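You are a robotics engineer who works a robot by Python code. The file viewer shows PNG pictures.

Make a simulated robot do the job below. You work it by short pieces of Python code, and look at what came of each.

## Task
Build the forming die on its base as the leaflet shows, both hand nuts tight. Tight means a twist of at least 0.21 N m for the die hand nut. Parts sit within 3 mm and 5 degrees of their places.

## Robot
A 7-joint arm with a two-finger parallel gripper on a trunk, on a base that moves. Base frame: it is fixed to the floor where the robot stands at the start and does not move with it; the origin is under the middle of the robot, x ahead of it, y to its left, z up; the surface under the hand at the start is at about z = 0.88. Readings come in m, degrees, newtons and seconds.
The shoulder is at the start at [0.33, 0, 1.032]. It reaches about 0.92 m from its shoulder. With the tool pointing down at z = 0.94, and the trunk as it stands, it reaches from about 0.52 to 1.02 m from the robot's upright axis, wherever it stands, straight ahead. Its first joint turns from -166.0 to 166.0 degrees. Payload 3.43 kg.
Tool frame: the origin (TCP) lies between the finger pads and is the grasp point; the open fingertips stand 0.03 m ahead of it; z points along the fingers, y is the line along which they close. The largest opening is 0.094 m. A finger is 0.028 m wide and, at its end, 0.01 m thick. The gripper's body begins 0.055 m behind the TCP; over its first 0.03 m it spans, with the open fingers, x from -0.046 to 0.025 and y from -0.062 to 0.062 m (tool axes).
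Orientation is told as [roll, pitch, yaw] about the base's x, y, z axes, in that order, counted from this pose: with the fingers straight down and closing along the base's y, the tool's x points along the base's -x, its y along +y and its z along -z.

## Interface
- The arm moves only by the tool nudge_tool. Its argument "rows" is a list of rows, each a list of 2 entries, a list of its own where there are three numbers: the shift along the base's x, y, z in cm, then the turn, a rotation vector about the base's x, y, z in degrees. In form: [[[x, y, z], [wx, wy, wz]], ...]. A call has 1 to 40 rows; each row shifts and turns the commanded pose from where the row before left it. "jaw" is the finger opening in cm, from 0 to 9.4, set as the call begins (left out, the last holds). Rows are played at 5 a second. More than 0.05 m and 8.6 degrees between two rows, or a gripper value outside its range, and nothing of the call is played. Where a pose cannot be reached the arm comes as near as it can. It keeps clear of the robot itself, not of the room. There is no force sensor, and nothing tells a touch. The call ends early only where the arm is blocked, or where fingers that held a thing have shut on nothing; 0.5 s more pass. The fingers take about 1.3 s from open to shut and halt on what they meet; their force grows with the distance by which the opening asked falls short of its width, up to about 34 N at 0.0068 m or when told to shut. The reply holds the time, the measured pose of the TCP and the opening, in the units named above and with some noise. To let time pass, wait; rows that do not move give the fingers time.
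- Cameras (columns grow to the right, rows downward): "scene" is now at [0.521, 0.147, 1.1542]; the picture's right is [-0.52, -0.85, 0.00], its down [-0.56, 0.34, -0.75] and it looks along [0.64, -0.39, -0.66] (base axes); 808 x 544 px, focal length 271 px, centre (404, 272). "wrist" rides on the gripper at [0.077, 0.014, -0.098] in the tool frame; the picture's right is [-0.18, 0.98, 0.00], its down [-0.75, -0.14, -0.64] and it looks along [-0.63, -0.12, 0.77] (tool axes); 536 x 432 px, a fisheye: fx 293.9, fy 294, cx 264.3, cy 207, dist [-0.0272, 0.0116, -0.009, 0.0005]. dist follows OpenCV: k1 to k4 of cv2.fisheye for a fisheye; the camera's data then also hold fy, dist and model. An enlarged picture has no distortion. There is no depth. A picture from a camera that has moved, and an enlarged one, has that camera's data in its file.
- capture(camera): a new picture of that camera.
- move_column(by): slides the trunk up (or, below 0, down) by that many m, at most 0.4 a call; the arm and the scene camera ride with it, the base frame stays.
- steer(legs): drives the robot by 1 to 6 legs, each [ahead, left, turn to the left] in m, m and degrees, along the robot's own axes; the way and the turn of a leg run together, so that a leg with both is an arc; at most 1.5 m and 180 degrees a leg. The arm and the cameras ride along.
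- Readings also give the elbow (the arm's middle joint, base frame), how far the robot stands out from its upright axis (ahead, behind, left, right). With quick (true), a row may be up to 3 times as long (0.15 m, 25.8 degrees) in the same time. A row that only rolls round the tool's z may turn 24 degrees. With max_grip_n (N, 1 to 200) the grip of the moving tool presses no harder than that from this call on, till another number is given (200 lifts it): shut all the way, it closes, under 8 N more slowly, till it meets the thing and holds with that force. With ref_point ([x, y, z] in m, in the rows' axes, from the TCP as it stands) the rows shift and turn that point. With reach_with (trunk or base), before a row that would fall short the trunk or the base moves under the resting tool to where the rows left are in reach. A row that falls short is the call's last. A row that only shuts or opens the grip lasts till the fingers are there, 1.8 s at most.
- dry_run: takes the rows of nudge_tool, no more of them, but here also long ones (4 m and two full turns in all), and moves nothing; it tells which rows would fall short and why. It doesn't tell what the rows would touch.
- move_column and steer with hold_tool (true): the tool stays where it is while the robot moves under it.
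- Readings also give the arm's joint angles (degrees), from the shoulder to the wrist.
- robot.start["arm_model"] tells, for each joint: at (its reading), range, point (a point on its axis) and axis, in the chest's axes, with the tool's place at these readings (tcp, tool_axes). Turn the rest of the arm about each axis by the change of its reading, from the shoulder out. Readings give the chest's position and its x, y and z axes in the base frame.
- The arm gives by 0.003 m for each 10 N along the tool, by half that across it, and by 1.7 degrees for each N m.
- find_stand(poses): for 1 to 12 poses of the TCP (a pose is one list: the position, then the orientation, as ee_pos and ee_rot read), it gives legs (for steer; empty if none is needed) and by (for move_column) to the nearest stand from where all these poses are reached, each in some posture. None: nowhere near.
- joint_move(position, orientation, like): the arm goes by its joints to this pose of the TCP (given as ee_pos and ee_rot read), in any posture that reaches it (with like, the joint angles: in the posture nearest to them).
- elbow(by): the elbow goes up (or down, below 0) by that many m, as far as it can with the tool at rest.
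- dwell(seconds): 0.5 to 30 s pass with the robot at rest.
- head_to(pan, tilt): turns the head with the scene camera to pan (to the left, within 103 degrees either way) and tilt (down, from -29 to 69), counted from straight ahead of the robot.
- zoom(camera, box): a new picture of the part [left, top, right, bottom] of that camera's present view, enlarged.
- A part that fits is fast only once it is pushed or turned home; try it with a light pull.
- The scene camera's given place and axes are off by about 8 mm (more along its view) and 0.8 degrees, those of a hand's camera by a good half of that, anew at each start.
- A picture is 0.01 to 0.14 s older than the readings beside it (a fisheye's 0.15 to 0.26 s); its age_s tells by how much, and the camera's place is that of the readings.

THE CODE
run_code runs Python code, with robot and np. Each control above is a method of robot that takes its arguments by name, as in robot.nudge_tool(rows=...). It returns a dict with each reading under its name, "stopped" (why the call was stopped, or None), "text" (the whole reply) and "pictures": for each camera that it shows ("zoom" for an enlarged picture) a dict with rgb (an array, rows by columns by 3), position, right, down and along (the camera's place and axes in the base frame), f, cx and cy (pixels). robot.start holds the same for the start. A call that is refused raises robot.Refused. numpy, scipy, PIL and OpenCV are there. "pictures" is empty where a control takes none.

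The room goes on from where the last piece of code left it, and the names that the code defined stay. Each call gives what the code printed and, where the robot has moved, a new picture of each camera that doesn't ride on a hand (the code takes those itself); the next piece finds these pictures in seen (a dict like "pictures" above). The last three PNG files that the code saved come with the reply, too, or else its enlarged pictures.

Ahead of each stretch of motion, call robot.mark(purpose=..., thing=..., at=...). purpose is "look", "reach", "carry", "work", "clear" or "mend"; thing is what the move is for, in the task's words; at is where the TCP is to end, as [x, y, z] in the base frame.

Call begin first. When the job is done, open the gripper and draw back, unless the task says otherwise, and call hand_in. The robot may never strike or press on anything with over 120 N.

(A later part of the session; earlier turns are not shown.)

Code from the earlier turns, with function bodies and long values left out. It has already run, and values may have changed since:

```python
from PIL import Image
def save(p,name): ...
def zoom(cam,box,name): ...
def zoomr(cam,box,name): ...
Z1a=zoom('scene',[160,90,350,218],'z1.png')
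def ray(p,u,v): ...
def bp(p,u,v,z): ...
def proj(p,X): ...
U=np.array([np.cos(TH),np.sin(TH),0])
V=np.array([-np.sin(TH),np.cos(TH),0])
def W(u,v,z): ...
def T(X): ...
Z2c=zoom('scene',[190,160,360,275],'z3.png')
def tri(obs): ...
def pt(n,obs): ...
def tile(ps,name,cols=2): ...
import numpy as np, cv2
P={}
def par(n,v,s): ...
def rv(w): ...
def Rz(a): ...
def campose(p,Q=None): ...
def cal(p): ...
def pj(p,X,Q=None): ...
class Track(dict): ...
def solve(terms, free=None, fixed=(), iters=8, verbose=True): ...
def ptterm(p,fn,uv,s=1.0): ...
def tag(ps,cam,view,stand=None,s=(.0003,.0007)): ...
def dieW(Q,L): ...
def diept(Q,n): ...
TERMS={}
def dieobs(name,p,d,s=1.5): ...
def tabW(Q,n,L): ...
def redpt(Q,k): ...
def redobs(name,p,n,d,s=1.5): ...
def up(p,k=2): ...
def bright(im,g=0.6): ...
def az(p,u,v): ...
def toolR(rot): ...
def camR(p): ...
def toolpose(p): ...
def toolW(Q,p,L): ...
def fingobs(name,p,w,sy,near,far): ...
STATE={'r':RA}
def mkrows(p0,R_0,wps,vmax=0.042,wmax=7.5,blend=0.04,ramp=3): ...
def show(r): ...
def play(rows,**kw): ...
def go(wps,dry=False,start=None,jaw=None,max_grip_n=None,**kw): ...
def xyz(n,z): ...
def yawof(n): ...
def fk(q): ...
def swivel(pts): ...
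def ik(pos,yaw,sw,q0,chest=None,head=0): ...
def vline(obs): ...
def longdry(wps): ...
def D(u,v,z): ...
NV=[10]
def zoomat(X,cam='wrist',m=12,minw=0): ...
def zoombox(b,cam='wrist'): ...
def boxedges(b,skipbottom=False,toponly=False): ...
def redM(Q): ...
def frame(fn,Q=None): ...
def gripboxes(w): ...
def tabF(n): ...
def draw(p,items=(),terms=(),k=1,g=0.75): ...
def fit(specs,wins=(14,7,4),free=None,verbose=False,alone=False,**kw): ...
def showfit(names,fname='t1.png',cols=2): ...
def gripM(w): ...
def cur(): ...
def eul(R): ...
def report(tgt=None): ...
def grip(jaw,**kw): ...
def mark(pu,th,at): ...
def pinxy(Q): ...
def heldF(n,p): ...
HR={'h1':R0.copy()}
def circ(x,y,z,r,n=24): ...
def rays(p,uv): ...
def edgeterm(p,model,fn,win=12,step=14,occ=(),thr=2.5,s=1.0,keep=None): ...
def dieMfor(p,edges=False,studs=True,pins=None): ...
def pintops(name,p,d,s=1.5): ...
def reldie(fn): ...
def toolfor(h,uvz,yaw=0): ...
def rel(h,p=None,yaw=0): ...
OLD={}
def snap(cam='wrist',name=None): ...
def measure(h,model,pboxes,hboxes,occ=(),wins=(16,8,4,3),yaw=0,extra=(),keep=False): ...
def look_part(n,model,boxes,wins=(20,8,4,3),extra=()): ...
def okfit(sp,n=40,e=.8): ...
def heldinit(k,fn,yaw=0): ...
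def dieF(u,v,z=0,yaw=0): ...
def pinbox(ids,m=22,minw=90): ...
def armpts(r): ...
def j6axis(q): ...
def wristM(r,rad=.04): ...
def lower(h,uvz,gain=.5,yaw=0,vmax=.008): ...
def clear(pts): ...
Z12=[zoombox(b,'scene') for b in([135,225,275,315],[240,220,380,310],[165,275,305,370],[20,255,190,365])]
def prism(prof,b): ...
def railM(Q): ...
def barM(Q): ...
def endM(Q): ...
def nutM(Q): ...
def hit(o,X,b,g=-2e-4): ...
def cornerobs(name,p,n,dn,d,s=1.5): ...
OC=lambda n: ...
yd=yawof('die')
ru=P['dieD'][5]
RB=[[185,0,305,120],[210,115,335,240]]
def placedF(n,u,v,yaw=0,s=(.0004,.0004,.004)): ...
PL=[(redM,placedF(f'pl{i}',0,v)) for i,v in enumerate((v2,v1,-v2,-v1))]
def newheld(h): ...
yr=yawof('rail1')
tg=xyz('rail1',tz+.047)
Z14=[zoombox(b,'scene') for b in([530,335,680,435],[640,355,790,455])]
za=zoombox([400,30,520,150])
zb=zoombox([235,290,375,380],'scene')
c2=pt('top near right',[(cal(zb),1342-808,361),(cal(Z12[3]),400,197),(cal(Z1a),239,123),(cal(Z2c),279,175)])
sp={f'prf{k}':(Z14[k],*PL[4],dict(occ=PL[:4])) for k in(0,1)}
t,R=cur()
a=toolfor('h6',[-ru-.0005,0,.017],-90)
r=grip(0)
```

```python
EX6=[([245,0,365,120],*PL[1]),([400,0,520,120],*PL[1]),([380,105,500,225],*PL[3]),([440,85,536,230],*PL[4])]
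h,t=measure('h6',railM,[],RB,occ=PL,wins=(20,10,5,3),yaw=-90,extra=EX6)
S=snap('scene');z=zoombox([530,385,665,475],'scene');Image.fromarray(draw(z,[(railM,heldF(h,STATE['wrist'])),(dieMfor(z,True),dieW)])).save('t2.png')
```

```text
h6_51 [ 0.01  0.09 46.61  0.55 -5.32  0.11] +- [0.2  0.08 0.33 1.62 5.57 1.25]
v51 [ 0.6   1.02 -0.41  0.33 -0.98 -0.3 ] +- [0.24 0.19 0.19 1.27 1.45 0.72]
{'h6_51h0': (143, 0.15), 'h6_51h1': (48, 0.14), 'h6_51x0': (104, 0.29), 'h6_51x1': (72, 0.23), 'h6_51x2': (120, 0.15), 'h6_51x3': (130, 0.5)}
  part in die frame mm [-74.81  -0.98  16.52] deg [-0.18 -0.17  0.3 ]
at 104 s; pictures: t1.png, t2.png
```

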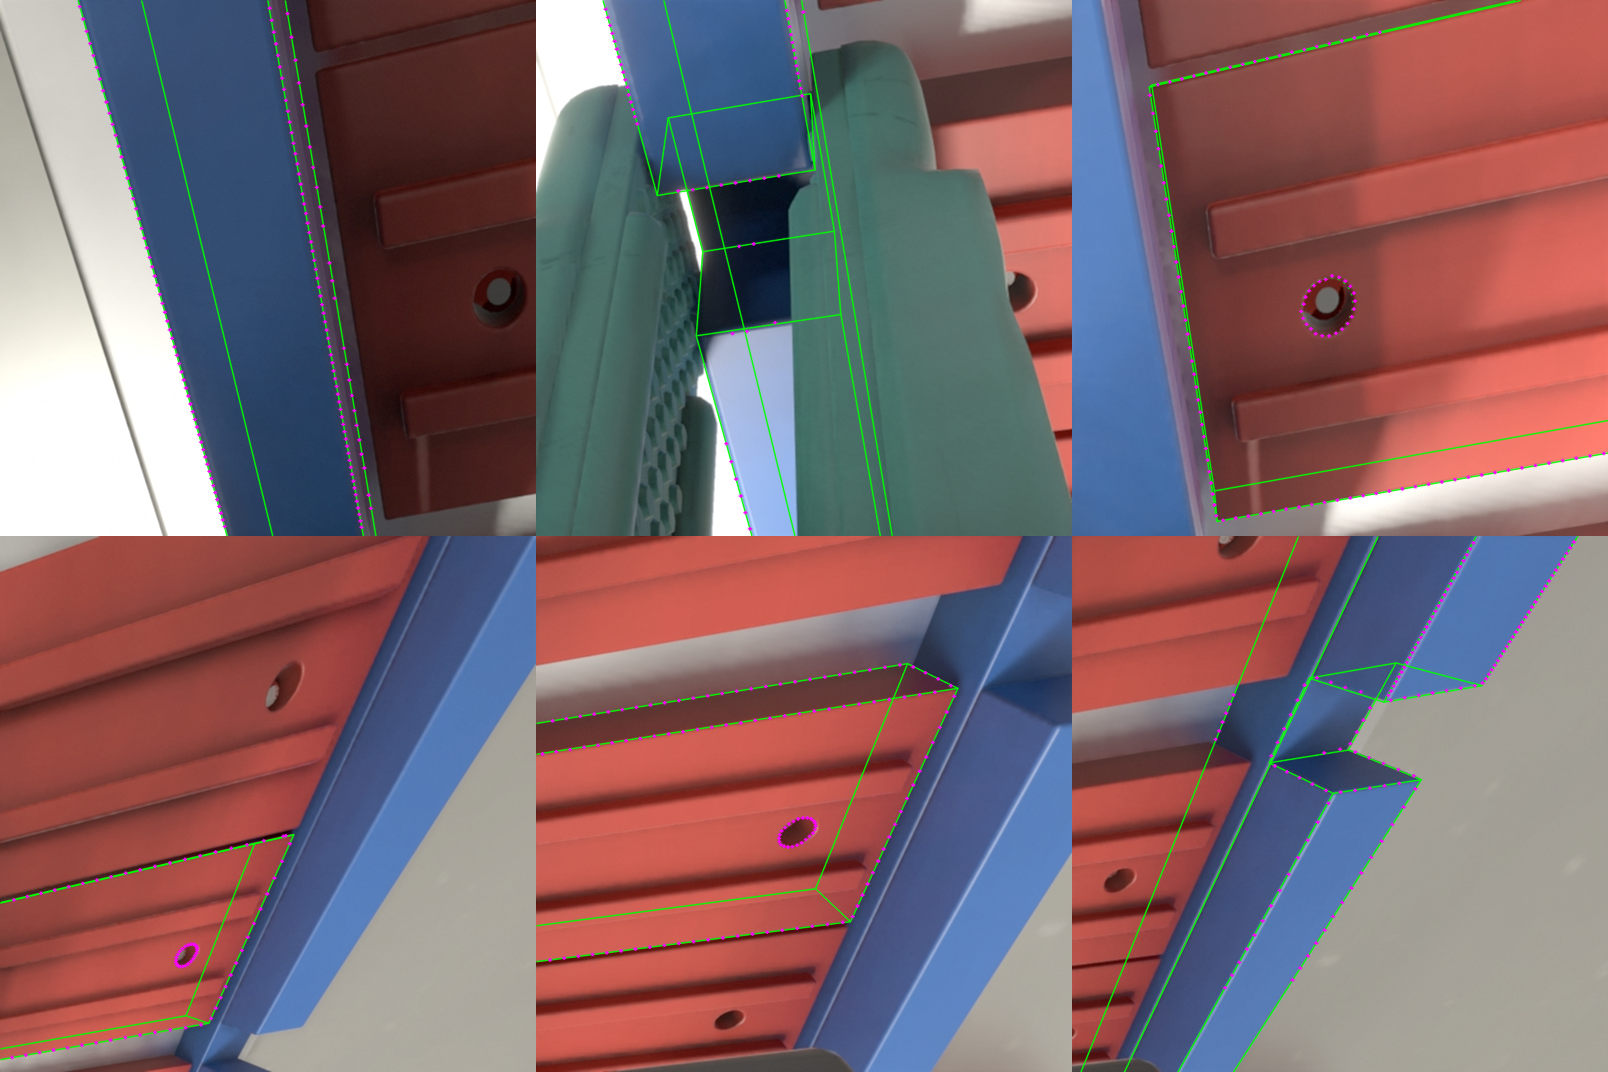

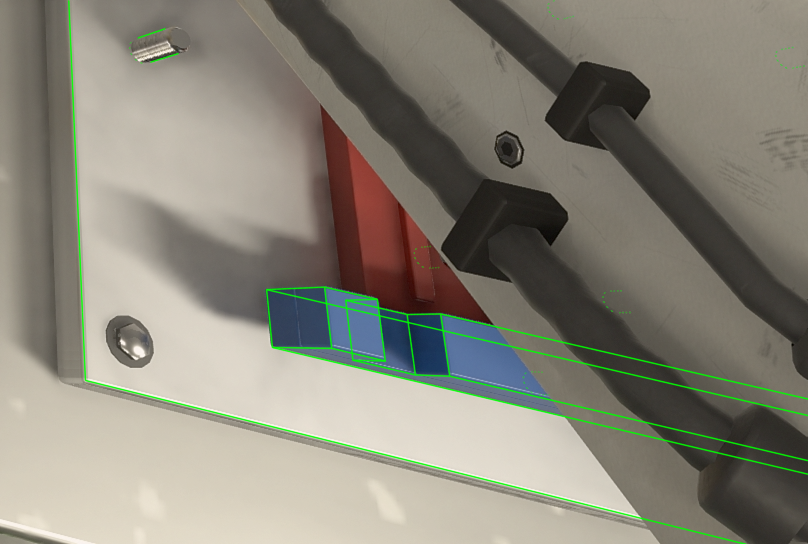

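```python
lower(h,[-ru-.0002,0,-.0005],yaw=-90)
cur();EX6=[([245,0,365,120],*PL[1]),([415,0,535,120],*PL[1]),([400,110,520,230],*PL[3])]
h,t=measure(h,railM,[],RB,occ=PL,wins=(20,10,5,3),yaw=-90,extra=EX6)
S=snap('scene');z=zoombox([530,385,665,475],'scene');Image.fromarray(draw(z,[(railM,dieF(-ru,0,0,-90)),(dieMfor(z,True),dieW)])).save('t2.png')
```

```text
t 105.3 uvz [0.683  0.7193 0.9471] rot [0.2, -0.1, -117.2] w 0.016 q [3.5, 52.1, 114.2, 122.0, -45.9, -92.9, -15.4] elbow [0.8083 1.0274 1.1627]  
h6_53 [ 0.02  0.16 46.49  0.02 -6.13 -0.32] +- [0.19 0.09 0.31 1.85 4.56 1.17]
v53 [ 0.35  0.63 -0.66  1.54 -0.21 -2.52] +- [0.23 0.18 0.21 1.38 1.65 0.79]
{'h6_53h0': (122, 0.14), 'h6_53h1': (52, 0.24), 'h6_53x0': (93, 0.41), 'h6_53x1': (77, 0.32), 'h6_53x2': (110, 0.18)}
  part in die frame mm [-74.23   0.1    1.05] deg [-0.41 -0.12 -0.07]
at 105 s; pictures: scene, t1.png, t2.png
```

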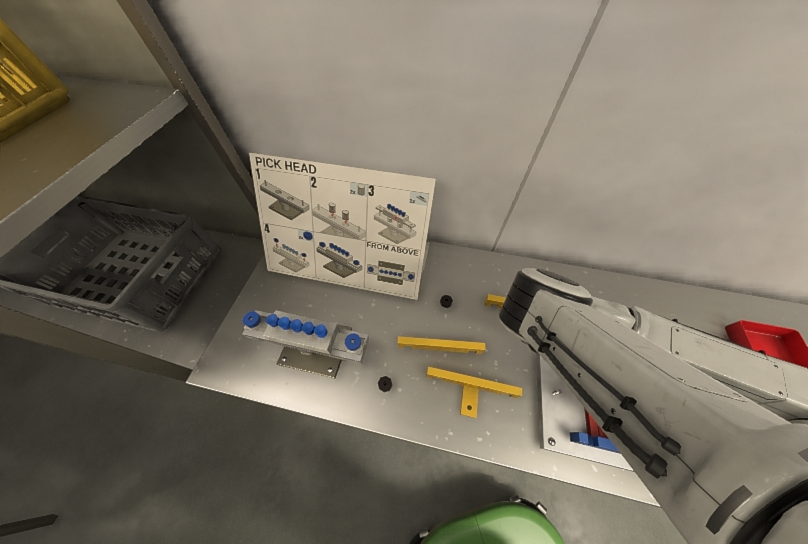

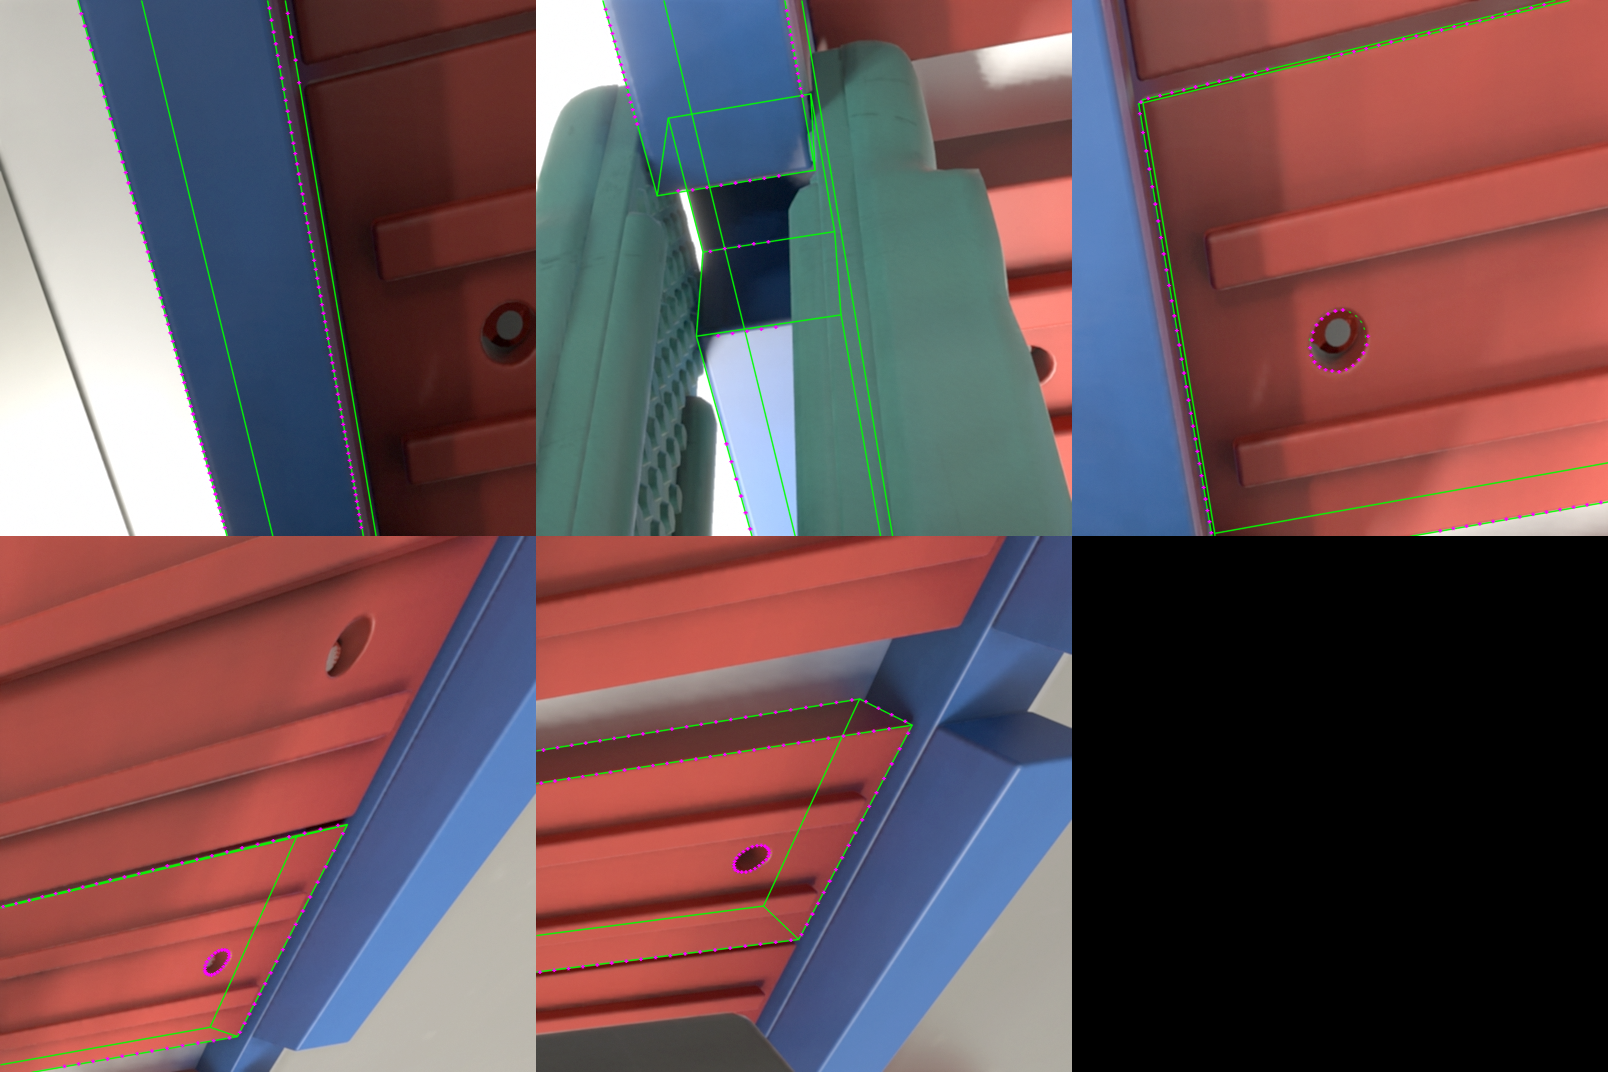

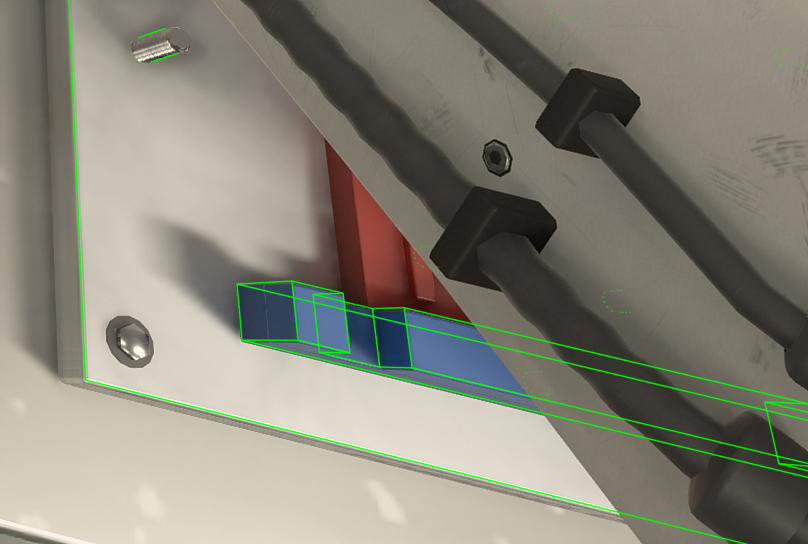

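```python
t,R=cur();ym=yawof('mid');tz=P['tz'][0]
mark('clear','second blue side rail',t+[0,0,.06])
grip(3.0)
PL.append((railM,placedF('prn',-ru,0,-90,(.0004,.0004,.003))))
tg=tabW(P,'mid',[-.008,0,.0475])[0]
mark('reach','yellow middle cross bar',tg)
wps=[(t+[0,0,.06],yd-90),(tg+[0,0,.075],ym),(tg+[0,0,.03],ym)]
r=go(wps,start=(t,R),blend=[.035,.03])
look_part('mid',barM,[[190,0,310,120],[215,150,345,280]],extra=[([60,150,200,290],endM,'endB')]);report(tg)
S15=snap('scene');Z15=[zoombox(b,'scene') for b in([540,385,690,485],[640,400,790,500])];tile([draw(p,PL[5:]) for p in Z15],'t2.png')
```

```text
t 106.4 uvz [0.6818 0.7208 0.9438] rot [0.0, 0.1, -117.2] w 0.0298 q [3.4, 52.1, 114.4, 121.8, -46.0, -92.8, -15.3] elbow [0.809  1.0271 1.1602]  
t 110.5 uvz [0.8051 1.1539 0.9569] rot [0.0, 0.1, -109.6] w 0.0298 q [-64.3, 79.2, 121.4, 109.2, -67.4, -65.1, 56.6] elbow [0.5529 1.3051 1.3127]  
v55 [-0.85  1.64  1.26  0.42 -1.94  0.78] +- [0.19 0.36 0.27 1.73 1.3  0.69]
{'mid_55_0': (72, 0.34), 'mid_55_1': (101, 0.25), 'endB_55_x0': (51, 0.36)}
  tool uvz [0.8049 1.153  0.9557] rpy [   0.13    0.2  -109.65] err mm [-0.96  1.14 28.87]
at 110 s; pictures: scene, w0.png, t1.png, t2.png
```

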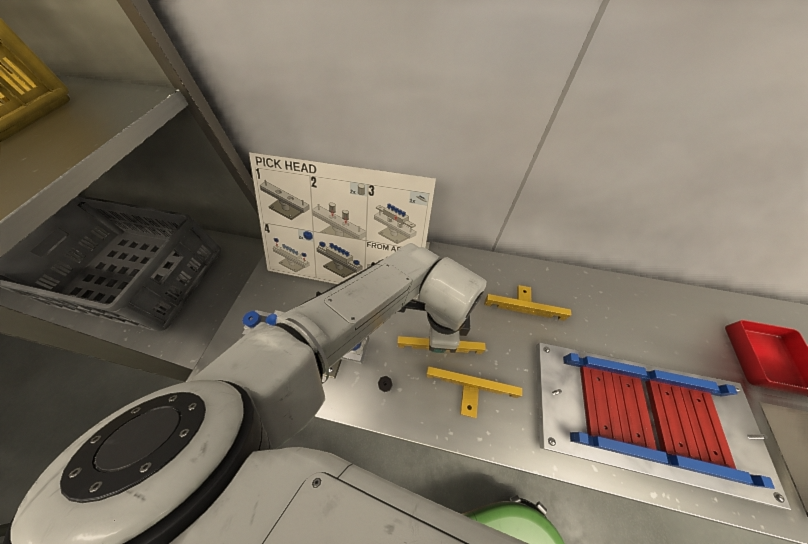

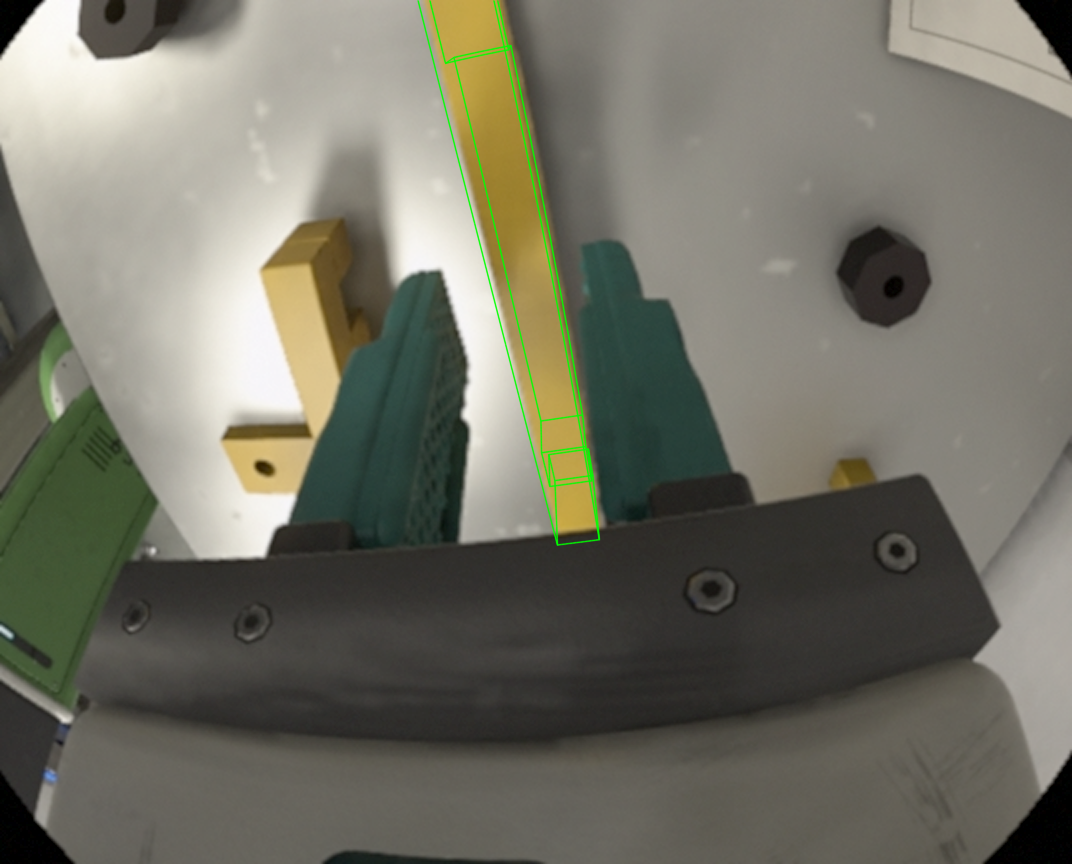

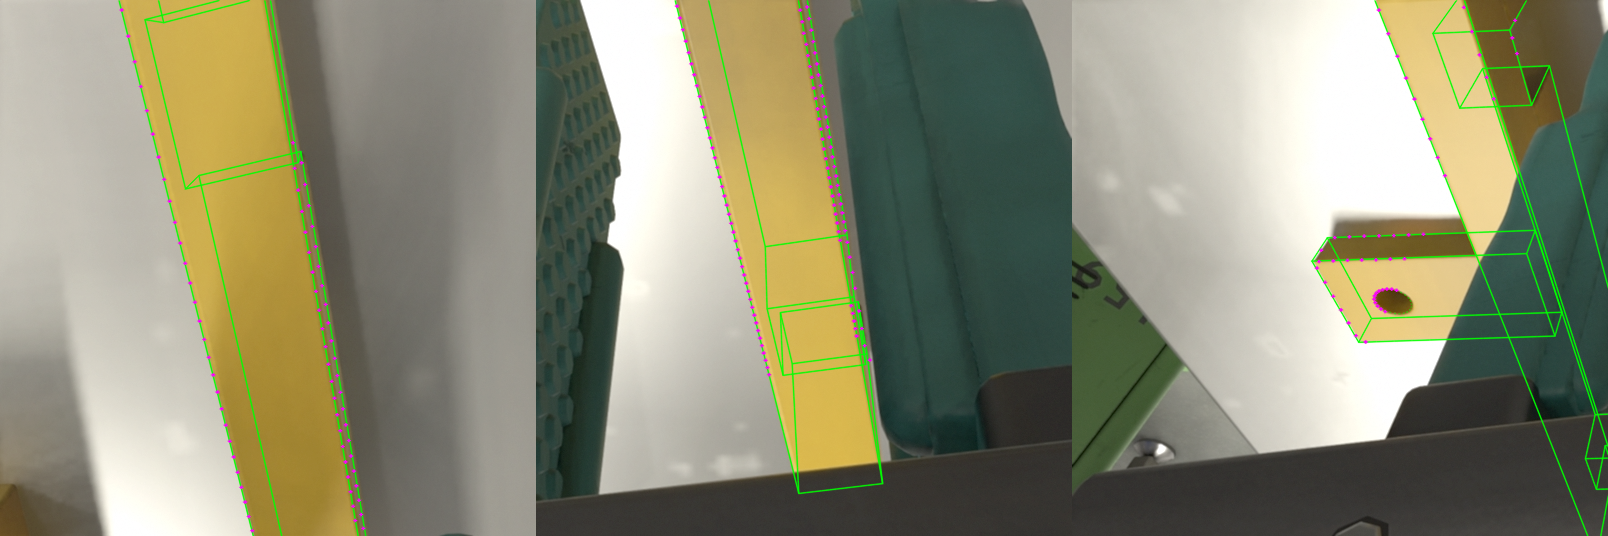

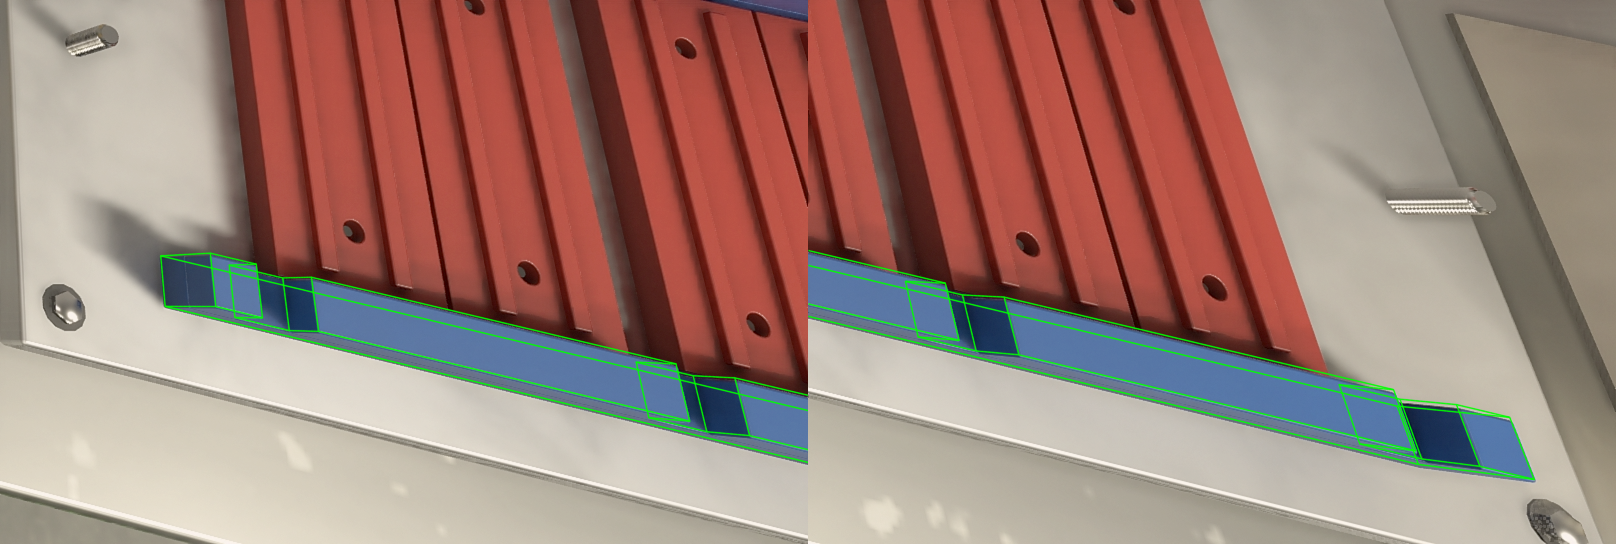

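```python
sp={f'prn{k}':(Z15[k],*PL[5],dict(occ=PL[:4])) for k in(0,1)}
for k,i in((0,0),(0,1),(1,2),(1,3)): sp[f's15_{k}pl{i}']=(Z15[k],*PL[i],dict(occ=PL[:i]+PL[i+1:]))
sp['n2a']=(zoombox([395,90,490,185]),nutM,tabF('nut2'));sp['eBa']=(zoombox([105,95,215,205]),endM,tabF('endB'))
z=zoombox([385,310,525,400],'scene');z['tool']=cur();sp['mids']=(z,barM,tabF('mid'),dict(keep=lambda L:np.abs(L[:,0])>.055));sp['eBs']=(z,endM,tabF('endB'))
fit(sp,wins=(6,4,3),verbose=['prf','prn','railD','barD','nutD'])
tg=tabW(P,'mid',[-.008,0,.0475])[0]
go([(tg,ym)],vmax=.015)
LM=[([85,100,200,215],endM,'endB'),([415,100,515,200],nutM,'nut2')]
look_part('mid',barM,RB[:1],extra=LM);report(tg)
assert okfit(STATE['sp'],30,1.0)
r=grip(0);assert .011<r['grip_width']<.018
look_part('mid',barM,[],extra=LM);report(tg)
heldinit('h7',tabF('mid'));X7=P['h7'].copy()
t,R=cur();y=STATE['yaw'];STATE['yaw']=yd;a=toolfor('h7',[0,0,.037]);STATE['yaw']=y
mark('carry','yellow middle cross bar',a[0]-[0,0,.037])
wps=[(t+[0,0,.095],ym),(t+[0,0,.095]-V*.07,ym+8),(a[0]+[0,0,.035],a[1]),a]
go(wps,start=(t,R),blend=[.035,.035,.02],dry=True)
go(wps,start=(t,R),blend=[.035,.035,.02],vmax=.038);report(a[0])
Image.fromarray(draw(STATE['wrist'],[(barM,heldF('h7',STATE['wrist']))],k=2)).save('w0.png')
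```

```text
barD [97.76  7.73 33.14 74.08  8.84 16.91] +- [0.13 0.03 0.17 0.21 0.2  0.34]
nutD [14.77  7.56 20.61  4.22  8.  ] +- [0.05 0.23 0.18 0.08 2.  ]
prf [0.36 0.21 2.15] +- [0.17 0.23 1.31]
prn [-0.32  0.29 -0.97] +- [0.15 0.22 1.04]
railD [154.6    7.92  33.16 130.92   8.84  16.51] +- [0.25 0.03 0.19 0.23 0.05 0.27]
{'prn0': (158, 0.3), 'prn1': (171, 0.31), 's15_0pl0': (82, 0.08), 's15_0pl1': (83, 0.14), 's15_1pl2': (89, 0.24), 's15_1pl3': (84, 0.08), 'n2a': (74, 0.11), 'eBa': (50, 0.74), 'mids': (39, 0.2), 'eBs': (135, 0.22)}
t 111.7 uvz [0.8053 1.1516 0.926 ] rot [-0.1, 0.1, -109.1] w 0.0298 q [-63.6, 76.2, 123.2, 105.9, -65.1, -63.6, 56.7] elbow [0.5571 1.2998 1.2933]  
v57 [ 0.41 -0.07  1.21 -1.98 -1.15 -0.79] +- [0.12 0.19 0.14 1.5  0.95 0.44]
{'mid_57_0': (59, 0.34), 'endB_57_x0': (58, 0.46), 'nut2_57_x1': (73, 0.17)}
  tool uvz [0.8061 1.151  0.9279] rpy [   0.05    0.06 -109.11] err mm [ 0.42 -0.95  1.17]
t 112.7 uvz [0.8056 1.1514 0.9257] rot [-0.1, 0.1, -109.1] w 0.0158 q [-63.5, 76.2, 123.2, 105.9, -65.1, -63.6, 56.8] elbow [0.5589 1.3013 1.2925]  
v58 [ 0.46 -0.06 -0.67 -0.73 -1.4  -1.22] +- [0.31 0.21 0.14 1.57 1.53 0.87]
{'endB_58_x0': (62, 0.57), 'nut2_58_x1': (74, 0.16)}
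  tool uvz [0.8063 1.151  0.9256] rpy [   0.02    0.13 -109.16] err mm [ 0.6  -0.89 -1.19]
[-0.0071  0.      0.0463  0.      0.      0.    ] [ 0.0174 -0.1262  0.1818]
17 every row is in reach
t 116.8 uvz [0.7506 0.7194 0.9842] rot [0.0, 0.0, -27.3] w 0.0158 q [0.6, 54.2, 104.5, 119.0, -52.2, -96.0, -94.8] elbow [0.8098 1.0454 1.1754]  
  tool uvz [0.7503 0.7181 0.9829] rpy [ -0.18   0.02 -27.38] err mm [-0.05 -0.74  0.93]
at 117 s; pictures: scene, t1.png, w0.png
```

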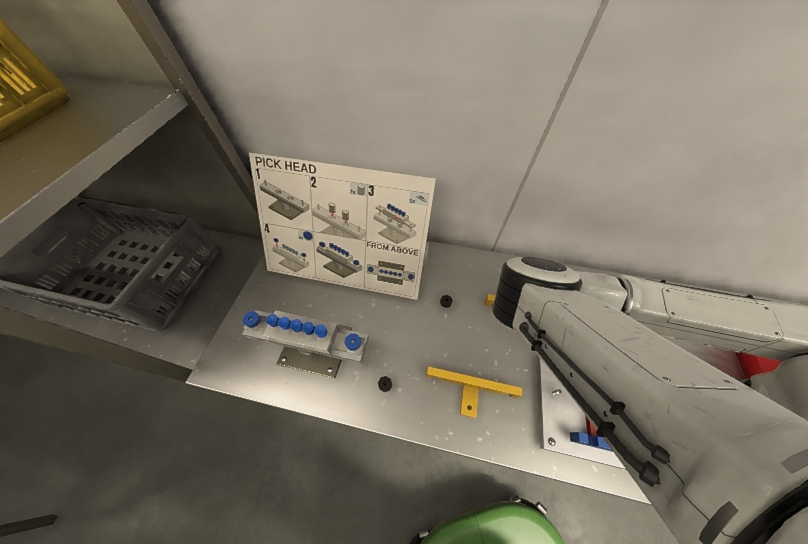

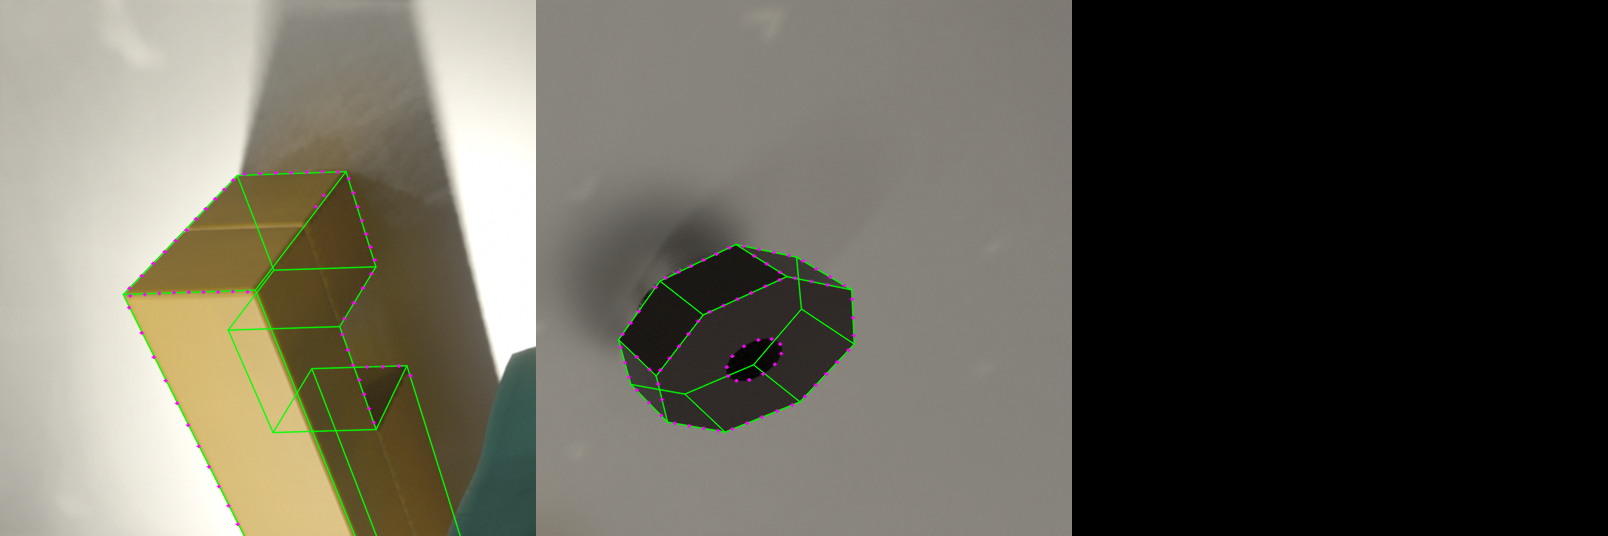

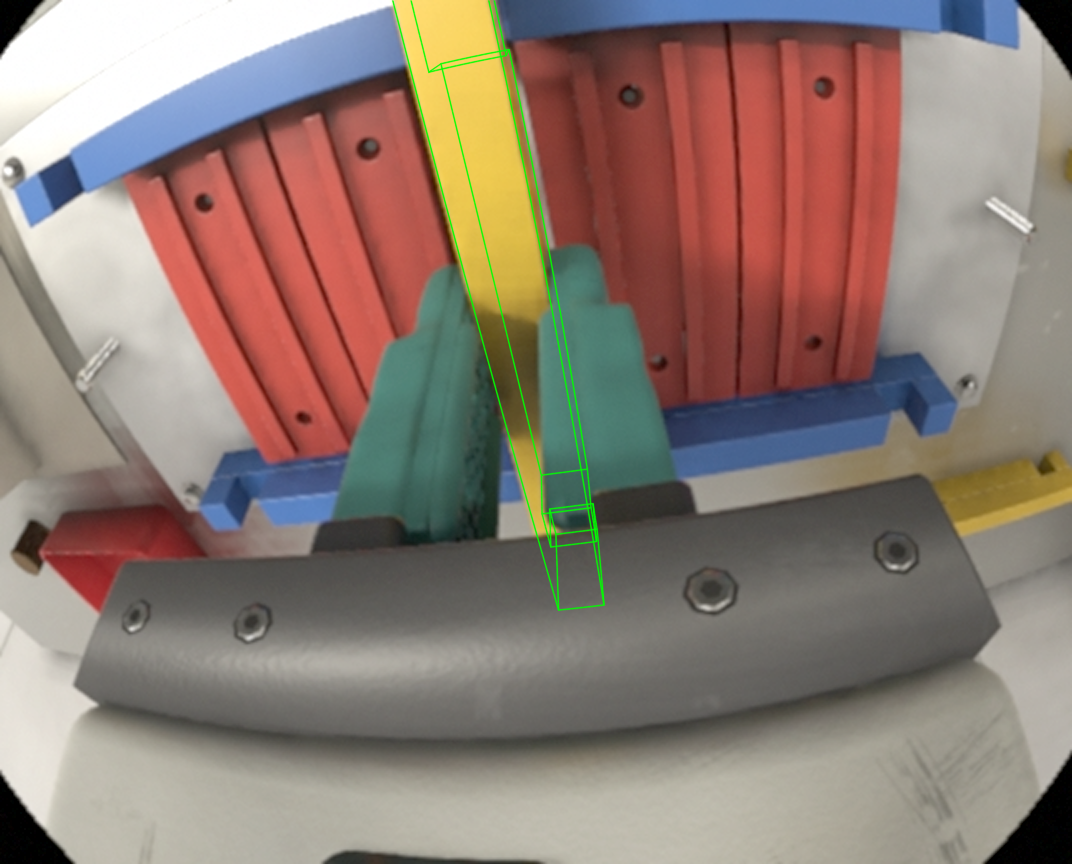

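```python
def newheld(h):
    k=h.split('_')[0]+f'_{NV[0]}';HR[k]=HR[h];x=P[h].copy();x[1]=.00012;x[3]=0;par(k,x,[STATE.get('sx',.002),.0003,STATE.get('sx',.002),.002,.01,.004]);return k
STATE['sx']=.0004
EX7=[([250,0,370,120],*PL[1]),([120,20,240,140],*PL[3]),([360,120,480,240],*PL[0]),([90,170,200,280],*PL[2]),([380,150,490,260],*PL[4]),([85,195,185,295],*PL[4]),([150,0,330,110],*PL[5])]
h,t=measure('h7',barM,[],RB,occ=PL,wins=(20,10,5,3),extra=EX7)
z=zoombox([205,0,295,60]);a_=draw(z,[(barM,heldF(h,STATE['wrist']))],k=2);tile([a_[100:700,300:900],bright(up(z))[100:700,300:900]],'t2.png')
```

```text
h7_59 [-7.12  0.   45.7  -2.65  5.12  2.84] +- [0.22 0.08 0.3  1.75 6.68 1.41]
v59 [ 0.22  0.69 -0.45  2.62 -0.8  -0.17] +- [0.15 0.12 0.12 0.63 0.92 0.35]
{'h7_59h0': (82, 0.63), 'h7_59h1': (29, 0.28), 'h7_59x0': (72, 0.29), 'h7_59x1': (45, 0.45), 'h7_59x2': (102, 0.43), 'h7_59x3': (66, 0.33), 'h7_59x4': (69, 0.17), 'h7_59x5': (59, 0.5), 'h7_59x6': (68, 0.76)}
  part in die frame mm [-0.27  0.18 38.  ] deg [ 0.13  0.34 -0.35]
at 117 s; pictures: t1.png, t2.png
```

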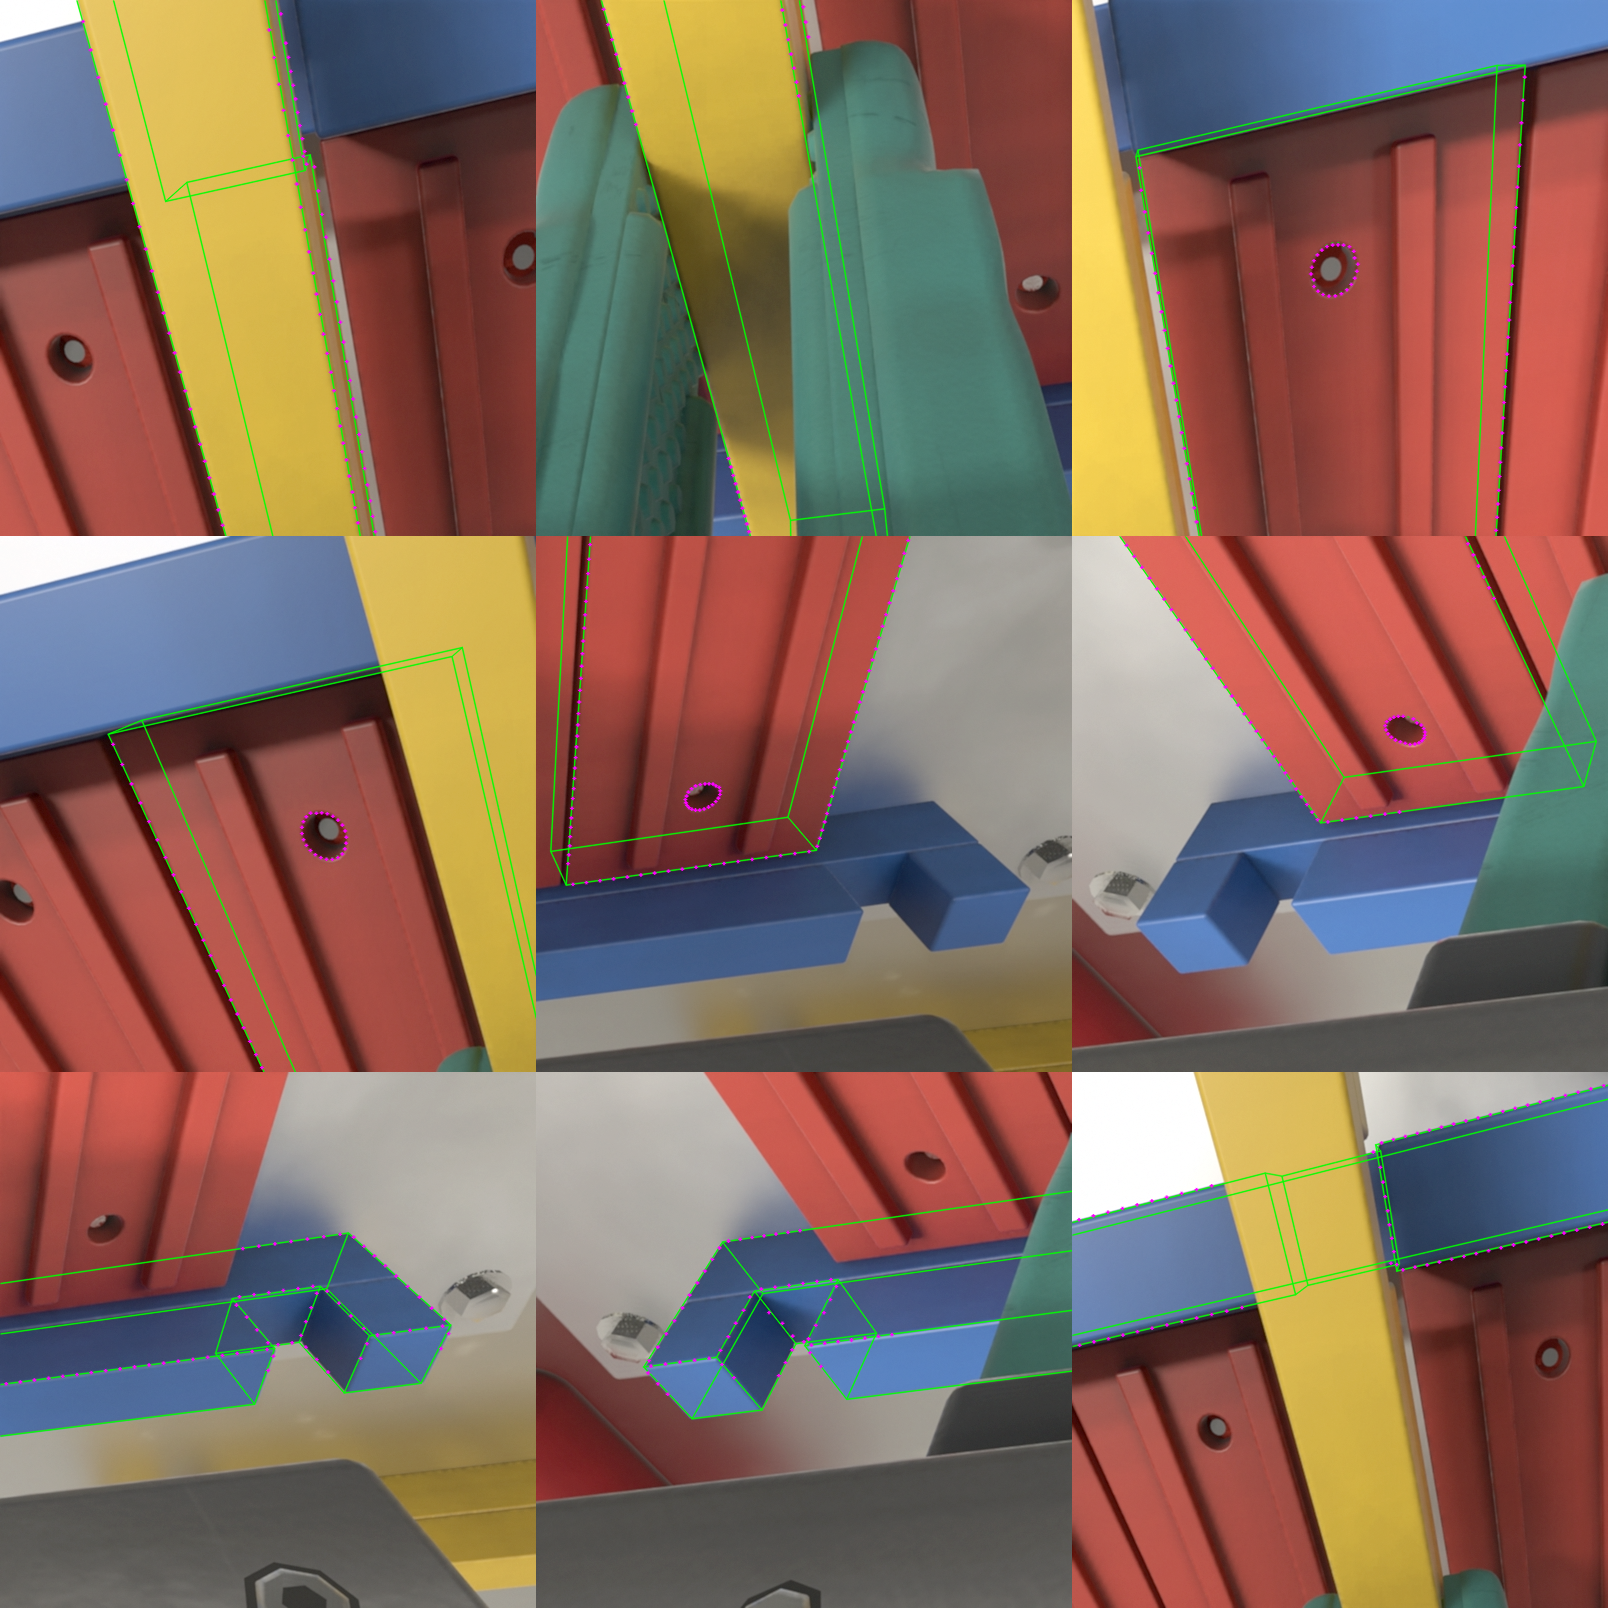

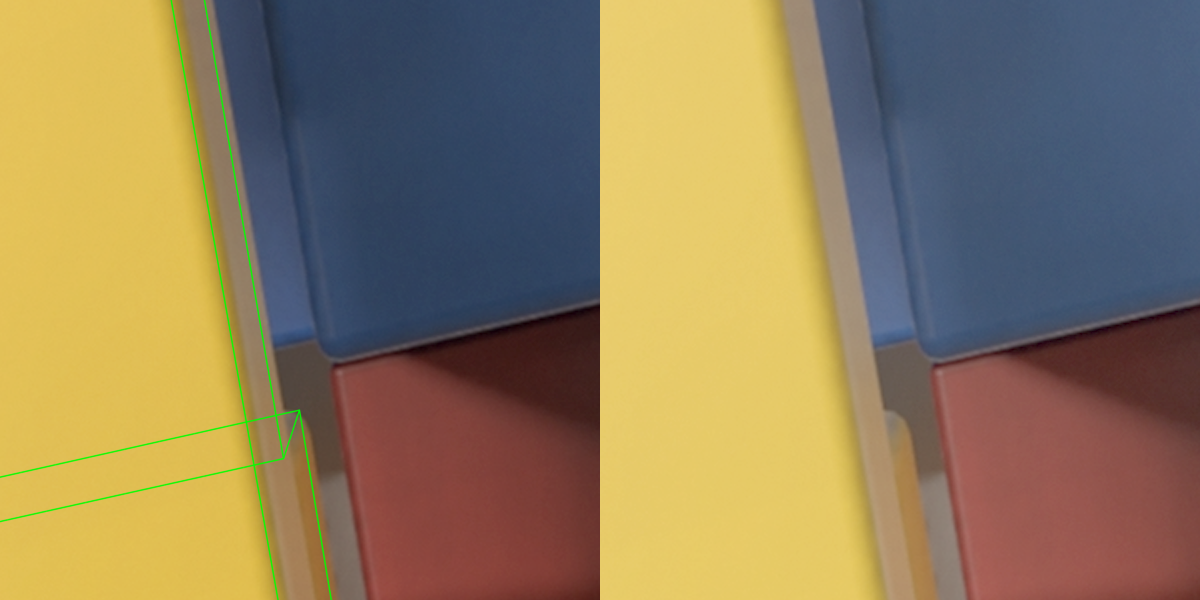

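```python
def nortop(L): return ~((L[:,1]*STATE.get('sy',1)>0.007)&(L[:,1]*STATE.get('sy',1)<0.009)&(L[:,2]>.03))
def measure(h,model,pboxes,hboxes,occ=(),wins=(16,8,4,3),yaw=0,extra=(),keep=False):
    cur();p=STATE['wrist'];k=newheld(h);sp={};oc=[(model,heldF(k,p))]
    for i,b in enumerate(hboxes): sp[f'{k}h{i}']=(zoombox(b),model,heldF(k,p),dict(occ=list(occ),keep=nortop if model in(barM,endM) else None))
    for i,b in enumerate(pboxes):
        z=zoombox(b);sp[f'{k}d{i}']=(z,dieMfor(z),dieW,dict(occ=oc+list(occ)))
    for i,(b,m,fn) in enumerate(extra): sp[f'{k}x{i}']=(zoombox(b),m,fn,dict(occ=oc+[o for o in occ if o[1] is not fn]))
    fit(sp,wins=wins,free=[k,p['view']],alone=True,verbose=True)
    tile([cv2.resize(draw(TERMS[n].p,[(TERMS[n].model,TERMS[n].fn)],[TERMS[n]]),None,fx=.7,fy=.7,interpolation=cv2.INTER_AREA) for n in sp],'t1.png',4)
    STATE['sp']=sp
    if not keep:
        for n in sp: OLD[n]=TERMS.pop(n)
    return k,rel(k,yaw=yaw)
h,t=measure('h7',barM,[],RB,occ=PL,wins=(8,5,3),extra=EX7)
lower(h,[0,.00015,.0195])
cur();EX7=[([250,0,380,130],*PL[1]),([100,20,230,150],*PL[3]),([380,130,500,250],*PL[0]),([75,180,185,290],*PL[2]),([400,165,510,275],*PL[4]),([150,0,330,110],*PL[5])]
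h,t=measure('h7',barM,[],RB,occ=PL,wins=(20,10,5,3),extra=EX7)
```

```text
h7_59 [-7.05  0.07 45.44 -3.24 16.55  5.66] +- [0.2  0.08 0.33 1.73 6.33 1.31]
v59 [ 0.22  0.68 -0.45  2.65 -0.81 -0.16] +- [0.15 0.12 0.12 0.63 0.92 0.35]
{'h7_59h0': (58, 0.44), 'h7_59h1': (21, 0.14), 'h7_59x0': (72, 0.29), 'h7_59x1': (45, 0.44), 'h7_59x2': (102, 0.43), 'h7_59x3': (66, 0.34), 'h7_59x4': (69, 0.16), 'h7_59x5': (60, 0.53), 'h7_59x6': (68, 0.74)}
  part in die frame mm [-0.34  0.25 38.25] deg [ 0.17  0.99 -0.51]
t 118.0 uvz [0.7499 0.719  0.9653] rot [0.0, -0.4, -26.8] w 0.0158 q [0.0, 53.1, 106.4, 117.4, -49.9, -94.3, -94.5] elbow [0.8063 1.0477 1.1712]  
h7_60 [-7.03  0.08 45.46 -3.08 16.31  5.68] +- [0.2  0.08 0.33 1.73 6.37 1.32]
v60 [ 0.74 -0.41  1.32 -0.28 -1.66 -1.26] +- [0.13 0.12 0.12 0.74 0.9  0.41]
{'h7_60h0': (58, 0.49), 'h7_60h1': (22, 0.14), 'h7_60x0': (69, 0.26), 'h7_60x1': (43, 0.39), 'h7_60x2': (86, 0.42), 'h7_60x3': (73, 0.52), 'h7_60x4': (24, 0.58), 'h7_60x5': (66, 0.86)}
  part in die frame mm [ 0.04 -0.1  20.59] deg [ 0.17  0.57 -0.01]
at 118 s; pictures: scene, t1.png
```

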